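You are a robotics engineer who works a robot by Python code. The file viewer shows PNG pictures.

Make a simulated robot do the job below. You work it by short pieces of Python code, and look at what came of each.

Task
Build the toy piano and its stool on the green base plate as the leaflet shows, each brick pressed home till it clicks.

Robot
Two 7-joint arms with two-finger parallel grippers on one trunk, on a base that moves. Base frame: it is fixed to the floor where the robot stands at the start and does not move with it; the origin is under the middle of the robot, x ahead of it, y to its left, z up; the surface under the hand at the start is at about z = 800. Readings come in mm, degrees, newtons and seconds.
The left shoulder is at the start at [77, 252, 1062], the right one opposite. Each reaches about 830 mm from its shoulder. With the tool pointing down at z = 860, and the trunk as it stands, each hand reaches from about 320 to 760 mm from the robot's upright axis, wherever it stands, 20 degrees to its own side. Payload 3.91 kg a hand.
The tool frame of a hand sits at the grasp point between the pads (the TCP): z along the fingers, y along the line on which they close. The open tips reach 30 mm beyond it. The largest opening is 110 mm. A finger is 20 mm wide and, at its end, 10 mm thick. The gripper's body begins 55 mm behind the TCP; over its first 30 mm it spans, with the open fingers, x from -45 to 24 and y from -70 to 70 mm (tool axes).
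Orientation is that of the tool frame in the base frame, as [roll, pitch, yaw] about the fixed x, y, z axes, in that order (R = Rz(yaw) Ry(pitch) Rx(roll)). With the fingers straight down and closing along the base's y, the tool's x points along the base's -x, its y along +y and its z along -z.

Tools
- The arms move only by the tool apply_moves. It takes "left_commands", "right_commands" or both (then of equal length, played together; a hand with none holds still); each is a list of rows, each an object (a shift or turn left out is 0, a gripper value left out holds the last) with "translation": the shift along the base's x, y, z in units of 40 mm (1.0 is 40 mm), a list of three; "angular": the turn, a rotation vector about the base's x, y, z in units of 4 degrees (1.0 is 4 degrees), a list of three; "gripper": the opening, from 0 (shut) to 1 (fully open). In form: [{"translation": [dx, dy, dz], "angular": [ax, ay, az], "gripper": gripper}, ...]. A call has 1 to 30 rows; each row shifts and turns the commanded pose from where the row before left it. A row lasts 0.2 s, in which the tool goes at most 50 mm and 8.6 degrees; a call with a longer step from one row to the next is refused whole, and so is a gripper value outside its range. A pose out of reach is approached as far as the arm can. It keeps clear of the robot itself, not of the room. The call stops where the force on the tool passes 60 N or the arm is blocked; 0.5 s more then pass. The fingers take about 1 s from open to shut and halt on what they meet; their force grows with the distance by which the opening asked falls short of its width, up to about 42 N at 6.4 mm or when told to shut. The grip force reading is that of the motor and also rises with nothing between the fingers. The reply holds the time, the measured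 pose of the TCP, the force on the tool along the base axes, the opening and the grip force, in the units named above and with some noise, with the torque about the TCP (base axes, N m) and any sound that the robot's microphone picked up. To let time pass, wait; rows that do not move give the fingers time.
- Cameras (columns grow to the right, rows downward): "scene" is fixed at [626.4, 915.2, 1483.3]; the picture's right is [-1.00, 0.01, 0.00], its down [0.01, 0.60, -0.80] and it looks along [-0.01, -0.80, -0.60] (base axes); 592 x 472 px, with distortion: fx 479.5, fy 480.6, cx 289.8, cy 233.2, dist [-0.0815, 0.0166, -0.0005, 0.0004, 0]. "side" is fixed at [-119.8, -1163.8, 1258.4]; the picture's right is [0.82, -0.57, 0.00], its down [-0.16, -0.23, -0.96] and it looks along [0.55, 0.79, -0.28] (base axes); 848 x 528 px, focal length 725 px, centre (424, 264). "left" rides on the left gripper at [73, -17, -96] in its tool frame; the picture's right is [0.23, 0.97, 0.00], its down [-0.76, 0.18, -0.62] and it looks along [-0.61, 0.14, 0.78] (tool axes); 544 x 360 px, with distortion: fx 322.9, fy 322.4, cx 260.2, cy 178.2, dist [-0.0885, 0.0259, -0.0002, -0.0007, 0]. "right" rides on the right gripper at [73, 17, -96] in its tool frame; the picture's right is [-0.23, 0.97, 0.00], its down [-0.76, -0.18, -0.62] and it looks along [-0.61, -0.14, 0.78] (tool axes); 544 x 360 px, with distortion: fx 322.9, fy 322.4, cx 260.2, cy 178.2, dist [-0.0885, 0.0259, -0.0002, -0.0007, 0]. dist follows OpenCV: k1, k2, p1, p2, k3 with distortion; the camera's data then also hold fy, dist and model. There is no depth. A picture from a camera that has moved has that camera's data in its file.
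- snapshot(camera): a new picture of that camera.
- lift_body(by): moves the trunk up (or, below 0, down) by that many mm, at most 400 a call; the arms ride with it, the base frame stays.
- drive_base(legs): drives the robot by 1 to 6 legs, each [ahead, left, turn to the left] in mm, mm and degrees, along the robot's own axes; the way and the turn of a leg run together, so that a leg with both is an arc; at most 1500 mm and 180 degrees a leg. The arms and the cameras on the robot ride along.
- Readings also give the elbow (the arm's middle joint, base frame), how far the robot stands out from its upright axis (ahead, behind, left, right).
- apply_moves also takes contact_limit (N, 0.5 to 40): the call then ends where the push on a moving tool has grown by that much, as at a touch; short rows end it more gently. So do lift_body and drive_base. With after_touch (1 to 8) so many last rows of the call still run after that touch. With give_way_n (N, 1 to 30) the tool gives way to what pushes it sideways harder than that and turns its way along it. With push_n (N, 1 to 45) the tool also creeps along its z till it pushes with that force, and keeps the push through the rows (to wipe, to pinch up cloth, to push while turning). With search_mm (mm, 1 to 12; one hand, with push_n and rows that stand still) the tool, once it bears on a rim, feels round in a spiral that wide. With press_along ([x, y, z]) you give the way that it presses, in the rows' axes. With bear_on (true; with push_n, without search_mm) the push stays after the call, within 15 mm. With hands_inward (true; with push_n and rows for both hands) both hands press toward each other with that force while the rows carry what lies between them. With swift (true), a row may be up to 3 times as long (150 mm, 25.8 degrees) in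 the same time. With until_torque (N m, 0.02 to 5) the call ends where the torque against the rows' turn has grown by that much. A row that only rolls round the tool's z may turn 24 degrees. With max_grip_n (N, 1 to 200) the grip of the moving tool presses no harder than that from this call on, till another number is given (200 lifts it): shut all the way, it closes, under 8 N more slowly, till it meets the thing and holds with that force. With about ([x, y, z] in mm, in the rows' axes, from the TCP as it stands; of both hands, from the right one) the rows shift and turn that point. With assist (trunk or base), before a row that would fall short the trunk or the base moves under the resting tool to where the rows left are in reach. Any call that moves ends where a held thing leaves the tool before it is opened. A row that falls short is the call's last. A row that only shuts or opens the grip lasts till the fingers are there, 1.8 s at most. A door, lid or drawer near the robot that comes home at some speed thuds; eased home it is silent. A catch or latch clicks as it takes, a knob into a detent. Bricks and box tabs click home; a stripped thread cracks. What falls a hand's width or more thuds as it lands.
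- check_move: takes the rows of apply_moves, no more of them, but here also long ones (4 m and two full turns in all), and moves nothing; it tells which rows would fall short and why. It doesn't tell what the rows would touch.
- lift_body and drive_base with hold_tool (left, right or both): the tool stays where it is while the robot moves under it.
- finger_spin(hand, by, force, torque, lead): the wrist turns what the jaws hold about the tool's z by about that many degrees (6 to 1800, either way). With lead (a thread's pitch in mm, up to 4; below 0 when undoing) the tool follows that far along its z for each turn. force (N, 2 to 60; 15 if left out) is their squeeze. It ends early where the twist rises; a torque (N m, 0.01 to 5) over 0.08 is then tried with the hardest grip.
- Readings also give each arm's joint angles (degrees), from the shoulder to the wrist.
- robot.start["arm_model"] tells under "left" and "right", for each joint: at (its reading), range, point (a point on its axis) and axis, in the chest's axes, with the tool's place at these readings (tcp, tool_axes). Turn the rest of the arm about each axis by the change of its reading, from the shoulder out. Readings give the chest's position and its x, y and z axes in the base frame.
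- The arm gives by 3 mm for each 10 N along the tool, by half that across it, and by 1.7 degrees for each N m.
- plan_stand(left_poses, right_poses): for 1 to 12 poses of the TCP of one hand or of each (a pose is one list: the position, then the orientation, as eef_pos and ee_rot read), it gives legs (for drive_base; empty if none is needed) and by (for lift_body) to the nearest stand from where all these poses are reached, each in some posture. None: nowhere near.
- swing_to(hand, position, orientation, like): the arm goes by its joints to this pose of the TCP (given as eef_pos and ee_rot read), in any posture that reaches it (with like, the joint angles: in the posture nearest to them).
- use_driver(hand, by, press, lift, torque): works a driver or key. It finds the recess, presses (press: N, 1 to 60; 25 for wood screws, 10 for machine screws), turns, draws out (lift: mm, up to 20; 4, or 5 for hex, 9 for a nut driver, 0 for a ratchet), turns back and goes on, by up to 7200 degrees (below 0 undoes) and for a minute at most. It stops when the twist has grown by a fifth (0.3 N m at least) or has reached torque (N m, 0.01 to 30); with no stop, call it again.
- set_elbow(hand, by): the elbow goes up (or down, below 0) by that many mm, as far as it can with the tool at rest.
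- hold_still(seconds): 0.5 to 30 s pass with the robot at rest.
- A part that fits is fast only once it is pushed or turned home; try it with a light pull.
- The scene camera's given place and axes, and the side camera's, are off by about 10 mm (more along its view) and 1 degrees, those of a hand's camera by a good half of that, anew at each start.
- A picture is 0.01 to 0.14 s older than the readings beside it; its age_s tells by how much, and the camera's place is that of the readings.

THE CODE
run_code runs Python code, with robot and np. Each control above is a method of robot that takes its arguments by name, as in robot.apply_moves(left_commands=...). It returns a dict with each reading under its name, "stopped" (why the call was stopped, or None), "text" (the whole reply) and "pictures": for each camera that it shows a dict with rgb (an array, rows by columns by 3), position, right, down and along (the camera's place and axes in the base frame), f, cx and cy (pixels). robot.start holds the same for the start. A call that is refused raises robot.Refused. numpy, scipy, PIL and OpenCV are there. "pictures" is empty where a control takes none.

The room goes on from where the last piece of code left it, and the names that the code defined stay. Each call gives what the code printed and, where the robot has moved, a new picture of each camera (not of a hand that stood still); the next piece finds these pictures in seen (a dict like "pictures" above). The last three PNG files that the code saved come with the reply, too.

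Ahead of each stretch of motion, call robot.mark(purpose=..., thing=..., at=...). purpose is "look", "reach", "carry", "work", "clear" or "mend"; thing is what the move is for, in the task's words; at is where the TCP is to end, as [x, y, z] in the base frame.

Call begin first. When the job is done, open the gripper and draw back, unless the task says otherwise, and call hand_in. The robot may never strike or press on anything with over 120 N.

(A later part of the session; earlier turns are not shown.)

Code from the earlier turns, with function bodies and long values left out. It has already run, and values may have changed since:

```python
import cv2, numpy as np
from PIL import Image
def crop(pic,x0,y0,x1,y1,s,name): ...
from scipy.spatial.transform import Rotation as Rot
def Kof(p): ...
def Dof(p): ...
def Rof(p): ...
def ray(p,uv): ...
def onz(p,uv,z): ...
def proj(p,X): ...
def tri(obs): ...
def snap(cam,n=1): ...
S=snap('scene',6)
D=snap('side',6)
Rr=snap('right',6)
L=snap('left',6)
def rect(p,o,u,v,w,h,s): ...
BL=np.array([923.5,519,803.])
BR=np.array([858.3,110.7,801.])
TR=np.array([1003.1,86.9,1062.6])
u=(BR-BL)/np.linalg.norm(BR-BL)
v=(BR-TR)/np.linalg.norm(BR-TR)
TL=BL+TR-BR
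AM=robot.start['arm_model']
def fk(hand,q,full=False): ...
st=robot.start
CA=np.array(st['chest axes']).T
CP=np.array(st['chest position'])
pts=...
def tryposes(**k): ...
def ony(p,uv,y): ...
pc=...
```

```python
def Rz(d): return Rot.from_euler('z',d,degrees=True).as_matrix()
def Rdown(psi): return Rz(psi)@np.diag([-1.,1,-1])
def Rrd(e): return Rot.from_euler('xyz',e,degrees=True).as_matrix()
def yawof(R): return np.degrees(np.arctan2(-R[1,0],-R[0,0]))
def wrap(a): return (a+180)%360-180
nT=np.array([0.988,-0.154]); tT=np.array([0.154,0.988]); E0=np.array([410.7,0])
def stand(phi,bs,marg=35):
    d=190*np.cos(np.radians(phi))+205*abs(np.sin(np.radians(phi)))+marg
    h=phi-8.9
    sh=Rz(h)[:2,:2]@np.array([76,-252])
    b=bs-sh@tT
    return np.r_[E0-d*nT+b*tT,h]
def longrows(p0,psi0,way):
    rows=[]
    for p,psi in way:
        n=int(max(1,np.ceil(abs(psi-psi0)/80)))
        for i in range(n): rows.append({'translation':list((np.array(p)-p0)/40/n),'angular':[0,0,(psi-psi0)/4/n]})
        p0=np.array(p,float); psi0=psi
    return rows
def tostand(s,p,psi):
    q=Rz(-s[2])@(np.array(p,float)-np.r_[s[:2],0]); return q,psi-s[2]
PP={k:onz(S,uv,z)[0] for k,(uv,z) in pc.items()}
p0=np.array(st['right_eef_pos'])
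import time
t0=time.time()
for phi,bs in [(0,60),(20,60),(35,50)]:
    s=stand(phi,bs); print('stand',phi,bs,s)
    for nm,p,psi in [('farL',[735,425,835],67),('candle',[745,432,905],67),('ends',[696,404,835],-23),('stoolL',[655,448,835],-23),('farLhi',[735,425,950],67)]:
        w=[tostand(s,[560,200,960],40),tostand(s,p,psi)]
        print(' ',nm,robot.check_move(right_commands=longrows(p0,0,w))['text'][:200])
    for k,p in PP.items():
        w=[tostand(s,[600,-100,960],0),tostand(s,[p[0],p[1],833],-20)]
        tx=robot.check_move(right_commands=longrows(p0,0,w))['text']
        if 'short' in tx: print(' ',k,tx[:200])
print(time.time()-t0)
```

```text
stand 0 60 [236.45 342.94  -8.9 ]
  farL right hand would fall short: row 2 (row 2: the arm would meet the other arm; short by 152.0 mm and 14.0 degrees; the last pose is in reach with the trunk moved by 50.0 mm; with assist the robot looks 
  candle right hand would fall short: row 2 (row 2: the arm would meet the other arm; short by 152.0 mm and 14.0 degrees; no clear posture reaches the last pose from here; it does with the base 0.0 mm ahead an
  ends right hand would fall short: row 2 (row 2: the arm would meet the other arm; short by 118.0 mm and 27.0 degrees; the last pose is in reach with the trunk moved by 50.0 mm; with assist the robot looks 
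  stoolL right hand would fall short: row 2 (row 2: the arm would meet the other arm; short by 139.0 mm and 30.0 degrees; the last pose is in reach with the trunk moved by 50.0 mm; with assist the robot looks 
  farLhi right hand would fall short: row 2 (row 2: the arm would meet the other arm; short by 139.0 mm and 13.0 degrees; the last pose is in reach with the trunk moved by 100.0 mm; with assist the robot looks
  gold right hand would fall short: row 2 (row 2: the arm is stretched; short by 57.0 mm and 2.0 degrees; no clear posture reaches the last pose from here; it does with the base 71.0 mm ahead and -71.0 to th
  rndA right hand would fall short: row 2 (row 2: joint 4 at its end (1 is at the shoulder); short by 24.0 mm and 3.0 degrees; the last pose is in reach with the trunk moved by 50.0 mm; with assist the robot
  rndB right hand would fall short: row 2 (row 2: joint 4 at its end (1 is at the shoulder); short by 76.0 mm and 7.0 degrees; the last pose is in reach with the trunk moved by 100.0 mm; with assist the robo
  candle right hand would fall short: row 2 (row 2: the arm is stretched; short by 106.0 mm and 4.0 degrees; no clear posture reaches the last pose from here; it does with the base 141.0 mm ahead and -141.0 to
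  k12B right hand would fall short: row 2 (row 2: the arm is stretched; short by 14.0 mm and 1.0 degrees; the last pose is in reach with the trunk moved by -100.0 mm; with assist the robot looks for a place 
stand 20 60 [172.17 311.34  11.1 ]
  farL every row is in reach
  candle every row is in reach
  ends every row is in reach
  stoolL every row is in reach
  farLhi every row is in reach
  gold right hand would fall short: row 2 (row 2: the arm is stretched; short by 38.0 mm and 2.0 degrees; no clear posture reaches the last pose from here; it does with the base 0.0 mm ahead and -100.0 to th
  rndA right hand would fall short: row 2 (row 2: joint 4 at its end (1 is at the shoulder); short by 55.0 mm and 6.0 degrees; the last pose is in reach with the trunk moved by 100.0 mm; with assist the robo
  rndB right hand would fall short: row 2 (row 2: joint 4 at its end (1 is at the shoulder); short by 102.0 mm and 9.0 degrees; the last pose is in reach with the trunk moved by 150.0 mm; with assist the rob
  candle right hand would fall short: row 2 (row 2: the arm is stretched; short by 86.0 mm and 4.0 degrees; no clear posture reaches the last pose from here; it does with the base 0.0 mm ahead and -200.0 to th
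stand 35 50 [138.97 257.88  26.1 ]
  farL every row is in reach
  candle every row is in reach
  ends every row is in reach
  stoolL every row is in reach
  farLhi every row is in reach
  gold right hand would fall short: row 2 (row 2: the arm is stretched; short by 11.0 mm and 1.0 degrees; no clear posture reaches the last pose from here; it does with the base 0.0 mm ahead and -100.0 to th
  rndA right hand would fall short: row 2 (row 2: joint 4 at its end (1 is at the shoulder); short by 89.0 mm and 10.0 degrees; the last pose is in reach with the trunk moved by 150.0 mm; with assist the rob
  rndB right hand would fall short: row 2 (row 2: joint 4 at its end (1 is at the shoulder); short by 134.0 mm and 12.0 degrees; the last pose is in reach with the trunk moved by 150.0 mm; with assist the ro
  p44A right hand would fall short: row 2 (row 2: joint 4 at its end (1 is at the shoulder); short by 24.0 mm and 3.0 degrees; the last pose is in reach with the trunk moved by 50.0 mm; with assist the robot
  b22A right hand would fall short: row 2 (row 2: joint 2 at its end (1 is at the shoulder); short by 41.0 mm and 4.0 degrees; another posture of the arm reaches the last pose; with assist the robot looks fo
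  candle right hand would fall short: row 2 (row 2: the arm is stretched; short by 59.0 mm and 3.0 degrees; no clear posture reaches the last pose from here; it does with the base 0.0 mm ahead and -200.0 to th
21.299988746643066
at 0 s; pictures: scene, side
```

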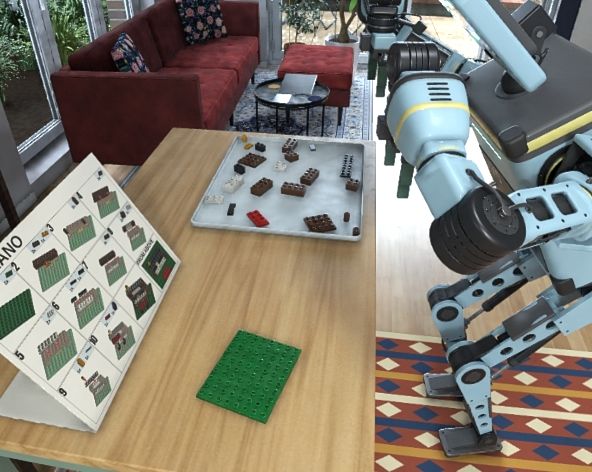

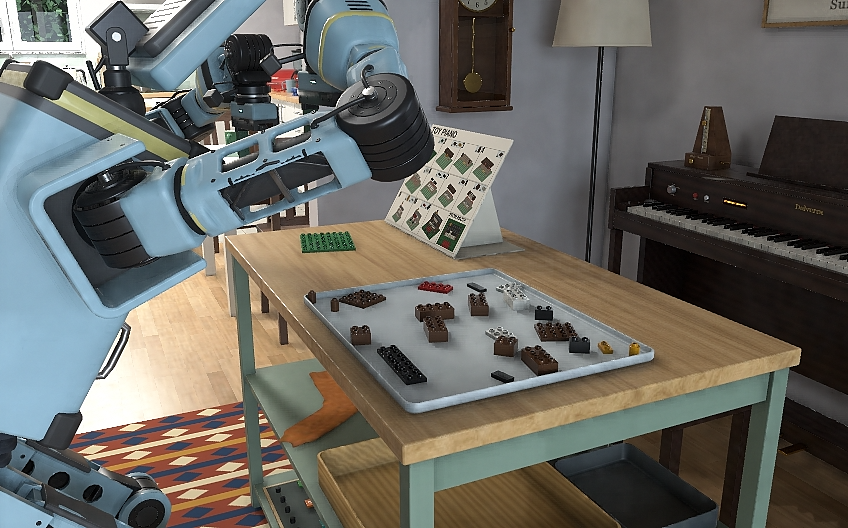

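```python
print(onz(D,[(210,275),(233,316),(265,312),(283,344),(255,507)],0))
print('table far-left corner',onz(D,[(226,236)],800))
r=robot.snapshot(camera='right'); print(r.keys())
ps=[robot.snapshot(camera='right')['pictures']['right'] for i in range(10)]
print(np.array([p['position'] for p in ps])); print(np.array([p['along'] for p in ps])*100)
ims=np.array([p['rgb'] for p in ps]).astype(float); print(ims.std(0).mean())
for b in (-150,60,230): print(stand(20,b,45))
crop(L,300,0,544,360,3,'a.png')
crop(Rr,100,130,300,260,7,'b.png')
```

```text
[[1186.71 2896.5     0.  ]
 [1044.6  2153.51    0.  ]
 [1197.96 2116.64    0.  ]
 [1096.63 1677.71    0.  ]
 [ 519.15  598.02    0.  ]]
table far-left corner [[507.34 628.26 800.  ]]
dict_keys(['stopped', 'text', 'taken', 'pictures'])
[[ 320.5 -161.9 1222.5]
 [ 320.5 -161.9 1222.5]
 [ 320.5 -161.9 1222.5]
 [ 320.5 -161.9 1222.5]
 [ 320.5 -161.9 1222.5]
 [ 320.5 -161.9 1222.5]
 [ 320.5 -161.9 1222.5]
 [ 320.5 -161.9 1222.5]
 [ 320.5 -161.9 1222.5]
 [ 320.5 -161.9 1222.5]]
[[ 60.7  -14.3  -78.18]
 [ 60.7  -14.3  -78.18]
 [ 60.7  -14.3  -78.18]
 [ 60.7  -14.3  -78.18]
 [ 60.7  -14.3  -78.18]
 [ 60.7  -14.3  -78.18]
 [ 60.7  -14.3  -78.18]
 [ 60.7  -14.3  -78.18]
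 [ 60.7  -14.3  -78.18]
 [ 60.7  -14.3  -78.18]]
4.828787702733103
[129.95 105.4   11.1 ]
[162.29 312.88  11.1 ]
[188.47 480.84  11.1 ]
at 0 s; pictures: a.png, b.png
```

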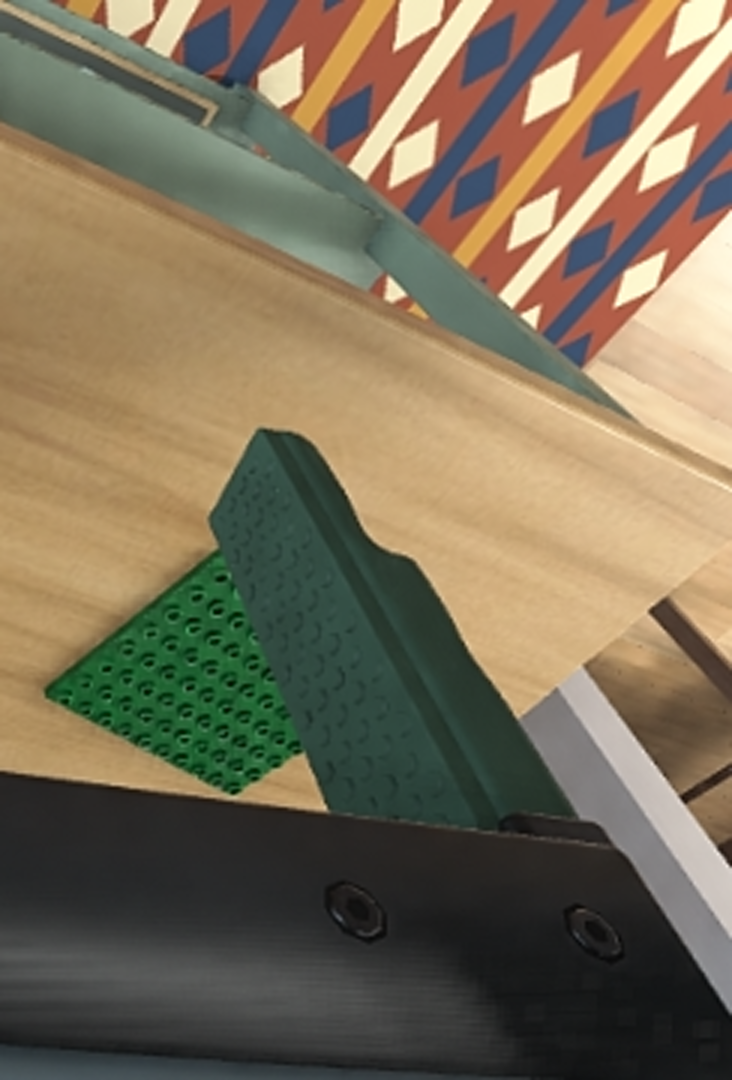

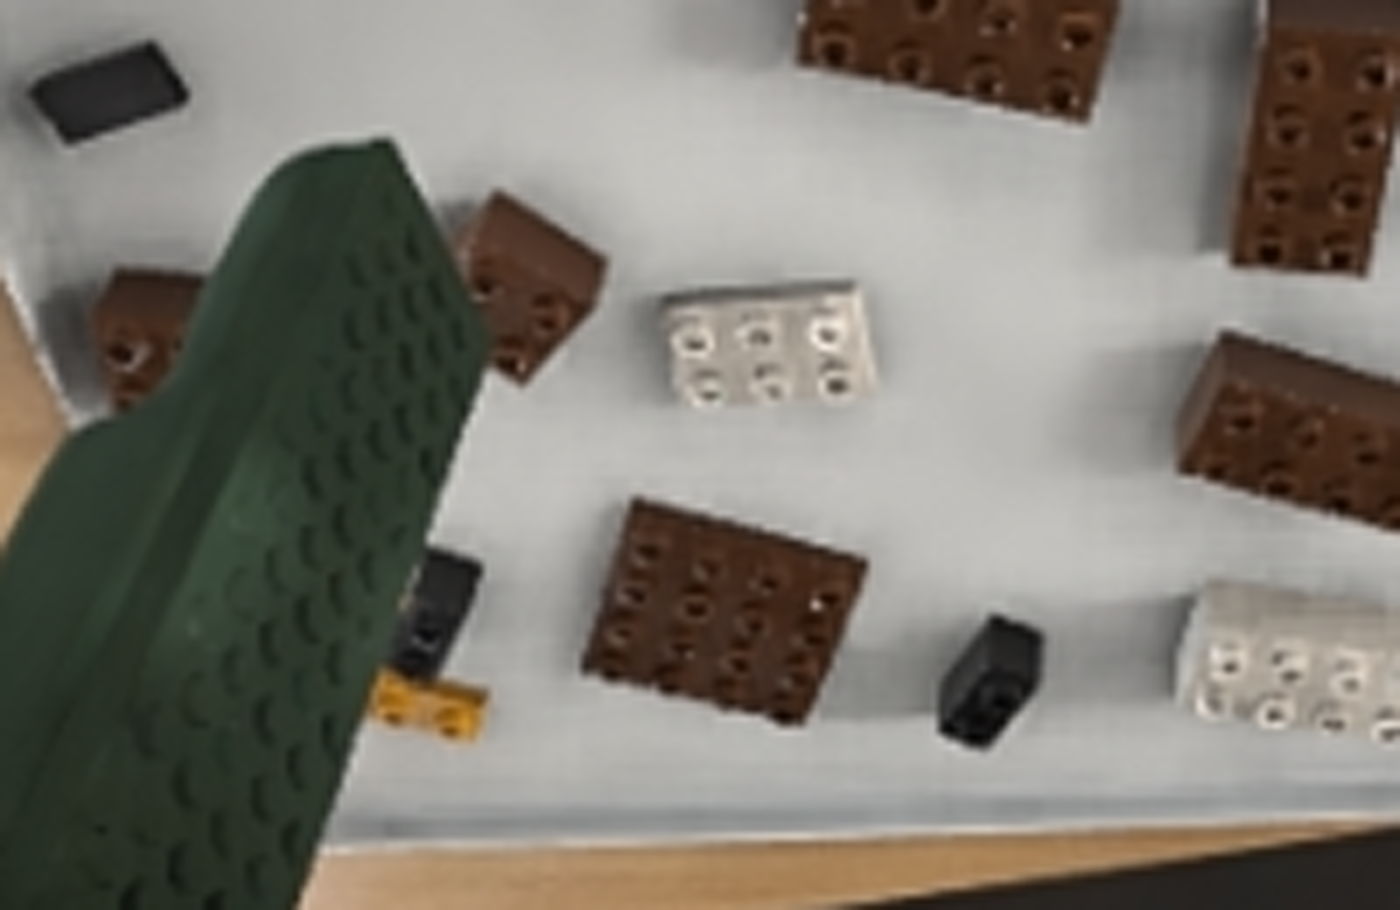

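```python
def top(p,x0,x1,y0,y1,z,s,grid=50):
    # up = +x, left = +y
    im=rect(p,np.array([x1,y1,z],float),np.array([0,-1.,0]),np.array([-1.,0,0]),y1-y0,x1-x0,s).copy()
    if grid:
        for x in range(int(np.ceil(x0/grid))*grid,int(x1),grid):
            r_=int((x1-x)*s); cv2.line(im,(0,r_),(12,r_),(255,0,0),1); cv2.putText(im,str(x),(14,r_+4),0,.45,(255,0,0),1)
        for y in range(int(np.ceil(y0/grid))*grid,int(y1),grid):
            c_=int((y1-y)*s); cv2.line(im,(c_,0),(c_,12),(255,0,0),1); cv2.putText(im,str(y),(c_-15,26),0,.45,(255,0,0),1)
    return im
Image.fromarray(top(S,380,860,-520,60,808,2.2)).save('a.png')
Image.fromarray(top(Rr,380,860,-520,60,808,2.2)).save('b.png')
import importlib
for m in ('numba','torch','skimage','matplotlib','jax'):
    print(m, importlib.util.find_spec(m) is not None)
import os,shutil; print(os.cpu_count(),shutil.which('gcc'),cv2.__version__)
```

```text
numba False
torch False
skimage False
matplotlib False
jax False
2 None 4.12.0
at 0 s; pictures: a.png, b.png
```

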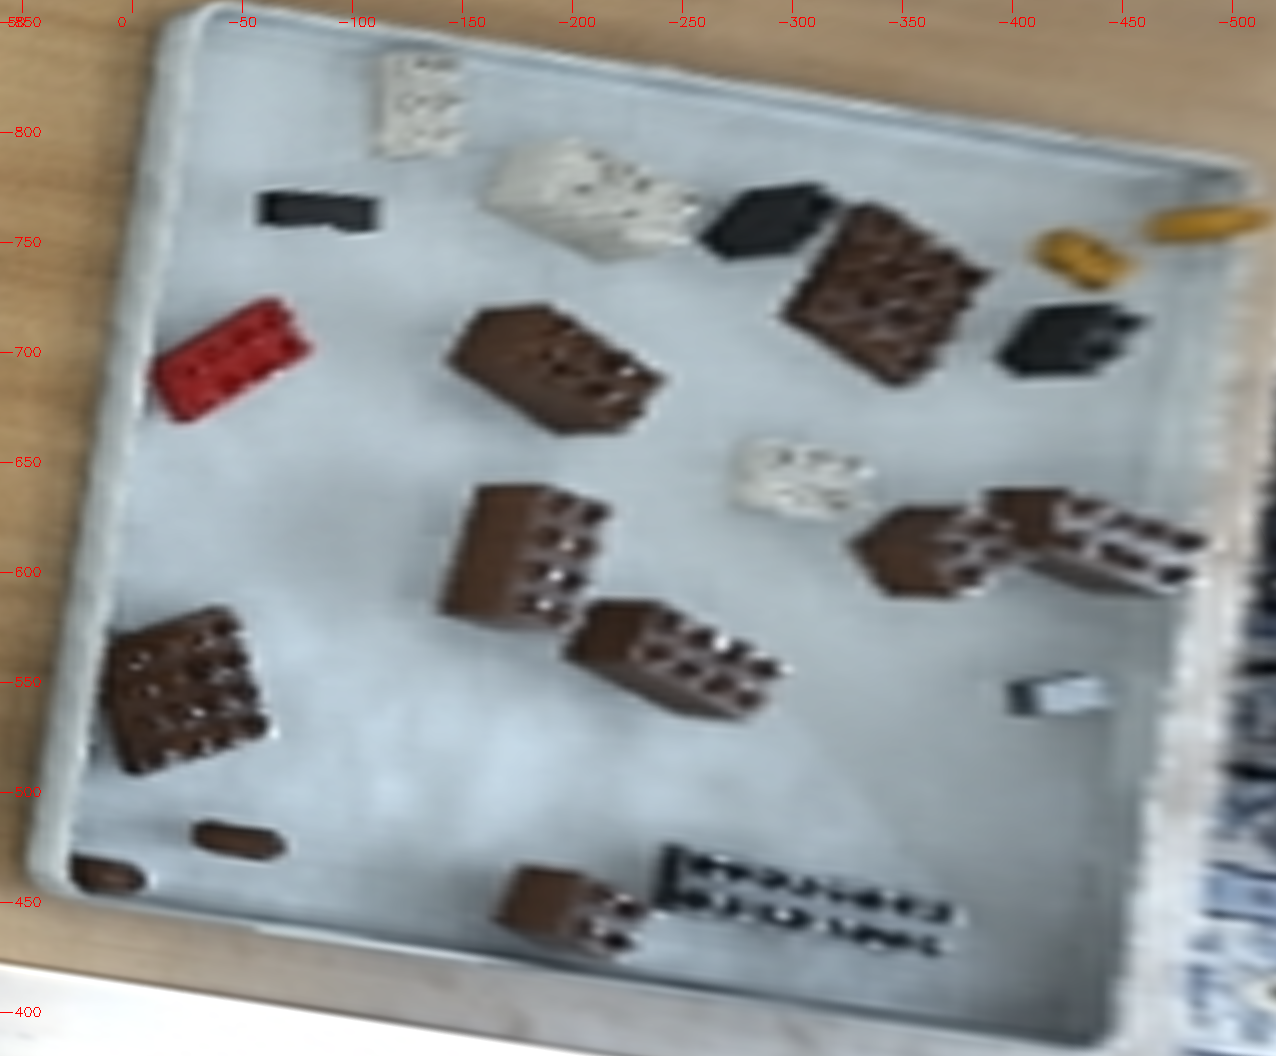

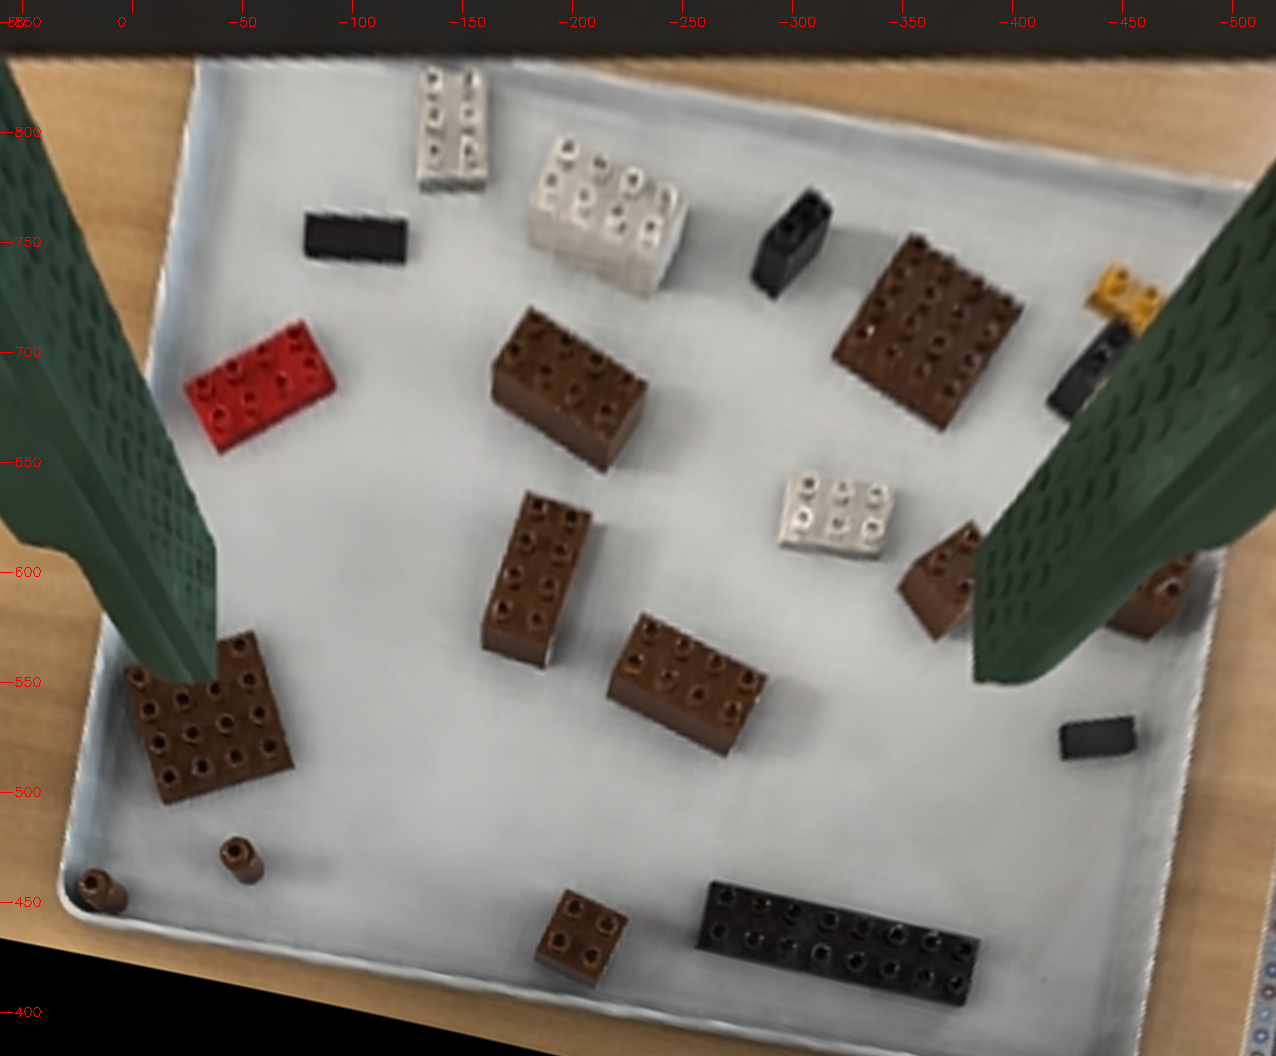

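```python
LOG=[]; PICS={'R0':Rr,'L0':L,'S0':S,'D0':D}
last=dict(robot.start)
def keep(r,show=True,hand='right'):
    global last
    last=r; LOG.append({k:v for k,v in r.items() if k!='pictures'})
    if show:
        print('t',r.get('t'),'stop',r['stopped'],hand,r[hand+'_eef_pos'],r[hand+'_ee_rot'],'F',r[hand+'_force'],'open',r[hand+'_opening'],r[hand+'_grasp_force'],
          {k:v for k,v in r.items() if k not in robot.start})
    return r
def pose(hand='right'):
    return np.array(last[hand+'_eef_pos'],float),Rrd(last[hand+'_ee_rot'])
def shot(name,cam='right',n=6):
    p=snap(cam,n)
    if cam in('left','right'):
        p['T'],p['R']=pose(cam); p['open']=last[cam+'_opening']; p['hand']=cam
    PICS[name]=p; return p
for k,h in (('R0','right'),('L0','left')):
    PICS[k]['T'],PICS[k]['R']=pose(h); PICS[k]['open']=110.; PICS[k]['hand']=h
def leg_to(s):
    x,y,h=last['robot x, y, heading']
    d=Rz(-h)[:2,:2]@(np.array(s[:2])-[x,y]); th=np.radians(s[2]-h)
    if abs(th)>1e-3:
        V=np.array([[np.sin(th)/th,-(1-np.cos(th))/th],[(1-np.cos(th))/th,np.sin(th)/th]]); d=np.linalg.solve(V,d)
    return [float(d[0]),float(d[1]),float(s[2]-h)]
G=stand(20,-170,45); print(G,leg_to(G))
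robot.mark(purpose='reach',thing='gold 1x2 plate (pedals)',at=[730,-445,835])
r=keep(robot.drive_base(legs=[leg_to(G)])); print(r['text'])
shot('R1'); shot('L1','left');
```

```text
[126.87  85.64  11.1 ] [135.0643191319176, 73.62882083839199, 10.9]
t 1.7 stop None right [547.9, -15.2, 1127.0] [180.0, 0.0, -169.1] F [-0.1, 0.2, 0.0] open 110.2 0.1 {}
t: 1.7
left_eef_pos: [497.0, 308.9, 1064.1]
left_ee_rot: [-180.0, 0.0, -169.0]
left_force: [1.0, 0.3, -0.1]
left_moment: [-0.02, 0.03, 0.04]
left_opening: 110.0
left_grasp_force: 0.1
left_joint angles: [130.1, 34.7, -62.9, 114.9, -69.3, 115.2, -93.5]
left_elbow: [403.4, 566.8, 1115.2]
right_eef_pos: [547.9, -15.2, 1127.0]
right_ee_rot: [180.0, 0.0, -169.1]
right_force: [-0.1, 0.2, 0.0]
right_moment: [-0.04, 0.03, 0.0]
right_opening: 110.2
right_grasp_force: 0.1
right_joint angles: [143.7, 39.7, -68.2, 110.8, 120.7, -115.2, 81.5]
right_elbow: [531.7, -287.5, 1173.1]
trunk travel left (down, up): [-325.0, 189.0]
robot x, y, heading: [127.4, 86.5, 10.9]
stands out: [458.0, 311.0, 494.0, 516.0]
chest position: [186.6, 97.9, 1073.6]
chest axes: [[0.8303, 0.1591, -0.5341], [-0.1884, 0.9821, -0.0003], [0.5245, 0.1009, 0.8454]]
at 2 s; pictures: scene, right, left, side
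```

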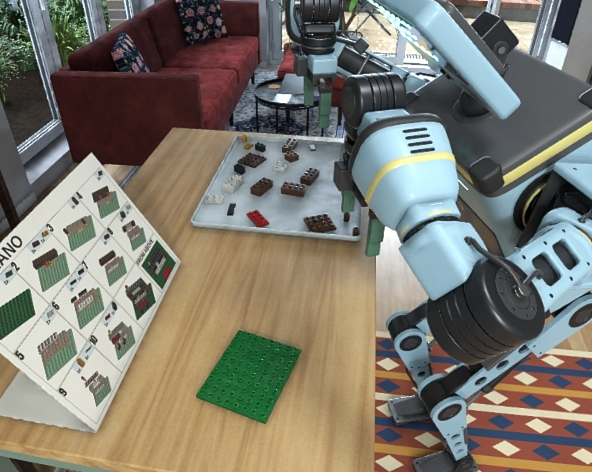

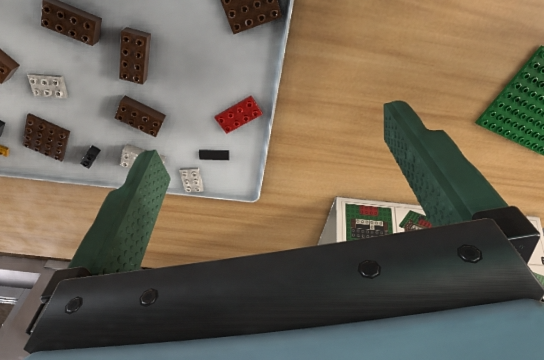

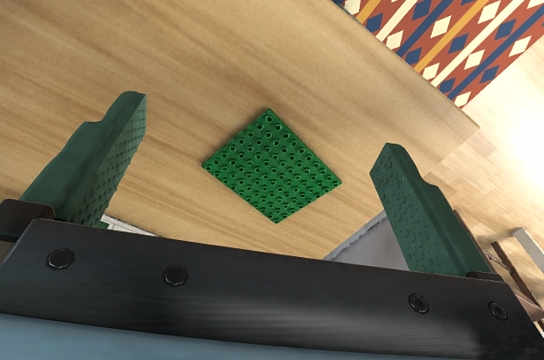

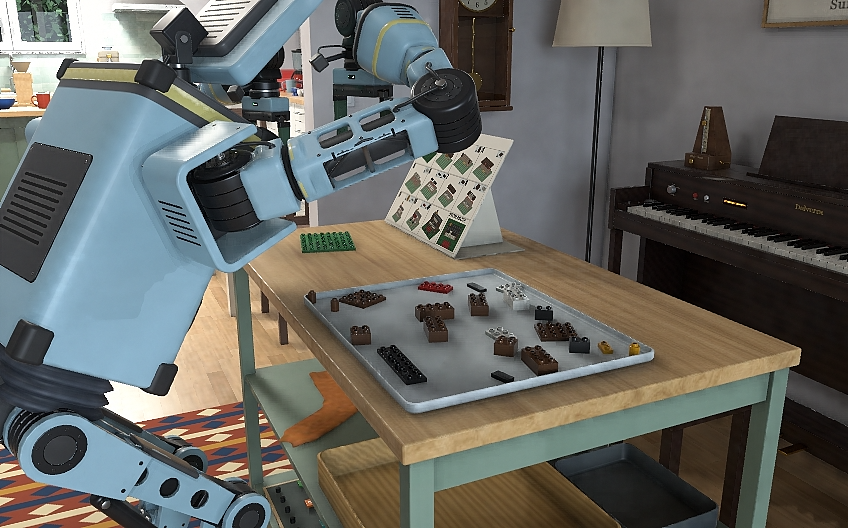

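```python
from scipy.spatial.transform import Slerp
def plan(hand,way,R1=None,grip=None,v=42.,w=8.0,rspan=(0,1),rad=45.,gat=0.,p0=None,R0=None,nmin=1):
    if p0 is None: p0,R0=pose(hand)
    pts=[np.array(p0,float)]+[np.array(p,float) for p in way]
    dense=[pts[0]]
    for i in range(1,len(pts)-1):
        a,b,c=pts[i-1],pts[i],pts[i+1]
        la,lc=np.linalg.norm(b-a),np.linalg.norm(c-b)
        ra=min(rad,la*(0.5 if i>1 else 0.85)); rc=min(rad*2,lc*(0.5 if i<len(pts)-2 else 0.85))
        if i==len(pts)-2 and i>1: ra=min(rad*2,la*.5); rc=min(rad,lc*.85)
        A=b+(a-b)/max(la,1e-6)*ra; C=b+(c-b)/max(lc,1e-6)*rc
        for t in np.linspace(0,1,15): dense.append((1-t)**2*A+2*t*(1-t)*b+t*t*C)
    dense.append(pts[-1]); dense=np.array(dense)
    s=np.r_[0,np.cumsum(np.linalg.norm(np.diff(dense,axis=0),axis=1)+1e-6)]; Ltot=s[-1]
    rv=Rot.from_matrix((R0 if R1 is None else R1)@R0.T).as_rotvec(degrees=True) if not np.isscalar(R1) else None
    if rv is None:   # R1 = yaw to reach, signed way given by caller (tool down)
        dps=R1; Rm=Rz(dps)@R0; fix=Rot.from_matrix(Rdown(yawof(Rm))@Rm.T).as_rotvec(degrees=True)
        Rf=lambda f: Rot.from_rotvec(fix*f,degrees=True).as_matrix()@Rz(dps*f)@R0
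    else: Rf=lambda f: Rot.from_rotvec(rv*f,degrees=True).as_matrix()@R0
    for n in range(nmin,90):
        u=np.arange(n+1)/n; a=min(.5,2.2/n)
        f=np.where(u<a,u*u/(2*a),np.where(u>1-a,(1-a)-(1-u)**2/(2*a),u-a/2))/(1-a)
        Pp=np.array([np.interp(f*Ltot,s,dense[:,k]) for k in range(3)]).T
        g=np.clip((f-rspan[0])/(rspan[1]-rspan[0]),0,1)
        Rs=[Rf(x) for x in g]
        dP=np.diff(Pp,axis=0); dR=np.array([Rot.from_matrix(Rs[i+1]@Rs[i].T).as_rotvec(degrees=True) for i in range(n)])
        if np.linalg.norm(dP,axis=1).max()<=v and np.linalg.norm(dR,axis=1).max()<=w: break
    rows=[{'translation':[float(x) for x in dP[i]/40],'angular':[float(x) for x in dR[i]/4]} for i in range(n)]
    if grip is not None:
        for i in range(n):
            if f[i+1]>=gat: rows[i]['gripper']=float(np.clip(grip/110.,0,1))
    return rows
def dpsi(psi,hand='right'): return float(psi-yawof(pose(hand)[1]))
def go(rows,hand='right',check=True,show=True,**k):
    if check:
        tx=robot.check_move(**{hand+'_commands':rows[:30]})['text']
        if 'every row' not in tx: raise RuntimeError(tx)
    for i in range(0,len(rows),30):
        r=keep(robot.apply_moves(**{hand+'_commands':rows[i:i+30]},**k),show,hand)
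        if r['stopped']: break
    return r
rows=plan('right',[[735,-445,835]],dpsi(-35)); print(len(rows),robot.check_move(right_commands=rows)['text'])
r=go(plan('right',[[630,-300,990]],dpsi(-20),grip=70)); print(r['text'])
shot('R2');
```

```text
16 every row is in reach
t 4.2 stop None right [631.5, -300.4, 990.4] [-180.0, 0.0, 159.8] F [1.2, -0.6, 0.2] open 70.0 0.1 {"right joints allow a turn about the tool's z of": [110.0, -230.0]}
t: 4.2
left_eef_pos: [496.8, 308.8, 1064.4]
left_ee_rot: [-180.0, 0.0, -169.0]
left_force: [-0.5, 0.3, 0.4]
left_moment: [-0.05, -0.02, -0.03]
left_opening: 110.0
left_grasp_force: 0.0
left_joint angles: [129.6, 34.8, -63.0, 115.1, -69.5, 114.9, -93.6]
left_elbow: [402.3, 565.8, 1115.2]
right_eef_pos: [631.5, -300.4, 990.4]
right_ee_rot: [-180.0, 0.0, 159.8]
right_force: [1.2, -0.6, 0.2]
right_moment: [0.03, -0.05, -0.01]
right_opening: 70.0
right_grasp_force: 0.1
right_joint angles: [132.6, 82.5, -81.3, 107.8, 97.5, -107.8, 57.7]
right_elbow: [377.9, -453.1, 1085.2]
right joints allow a turn about the tool's z of: [110.0, -230.0]
trunk travel left (down, up): [-325.0, 189.0]
robot x, y, heading: [127.7, 86.7, 10.9]
stands out: [471.0, 311.0, 494.0, 643.0]
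chest position: [186.6, 97.3, 1076.2]
chest axes: [[0.832, 0.1597, -0.5313], [-0.1885, 0.9821, 0.0], [0.5218, 0.1001, 0.8472]]
at 4 s; pictures: scene, right, side
```

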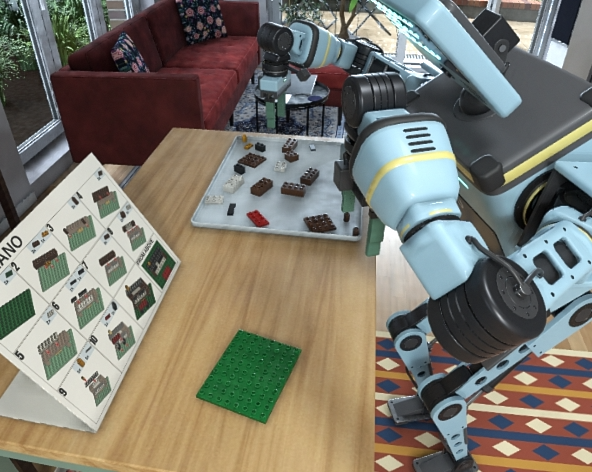

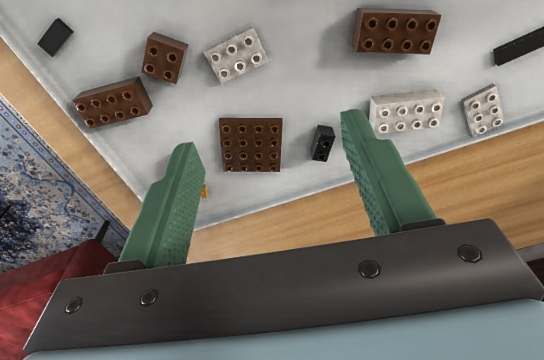

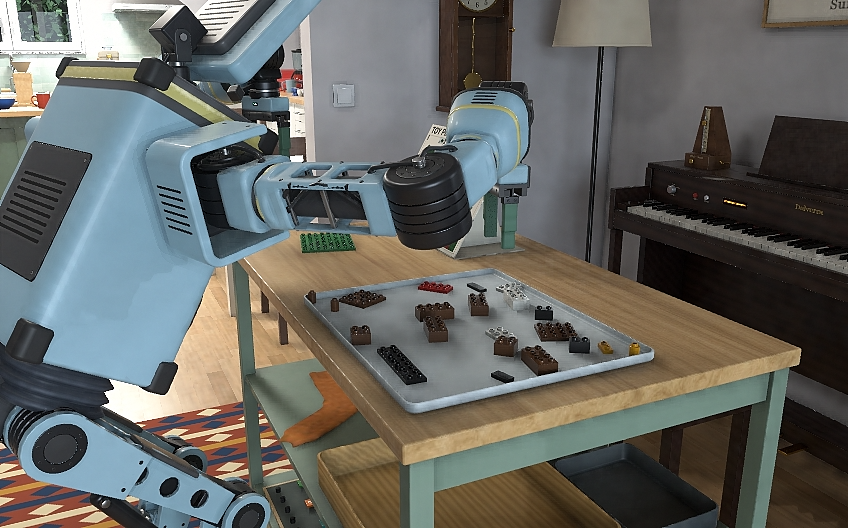

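```python
r=go(plan('right',[[730,-440,880]],dpsi(-35),grip=44))
shot('R3');
crop(PICS['R3'],0,0,544,260,3,'a.png'); crop(PICS['R2'],0,0,544,260,3,'b.png')
```

```text
t 6.3 stop None right [728.3, -438.6, 880.7] [-179.9, 0.1, 145.5] F [0.1, 0.0, 0.2] open 44.1 0.0 {"right joints allow a turn about the tool's z of": [130.0, -210.0]}
at 6 s; pictures: scene, right, side, a.png, b.png
```

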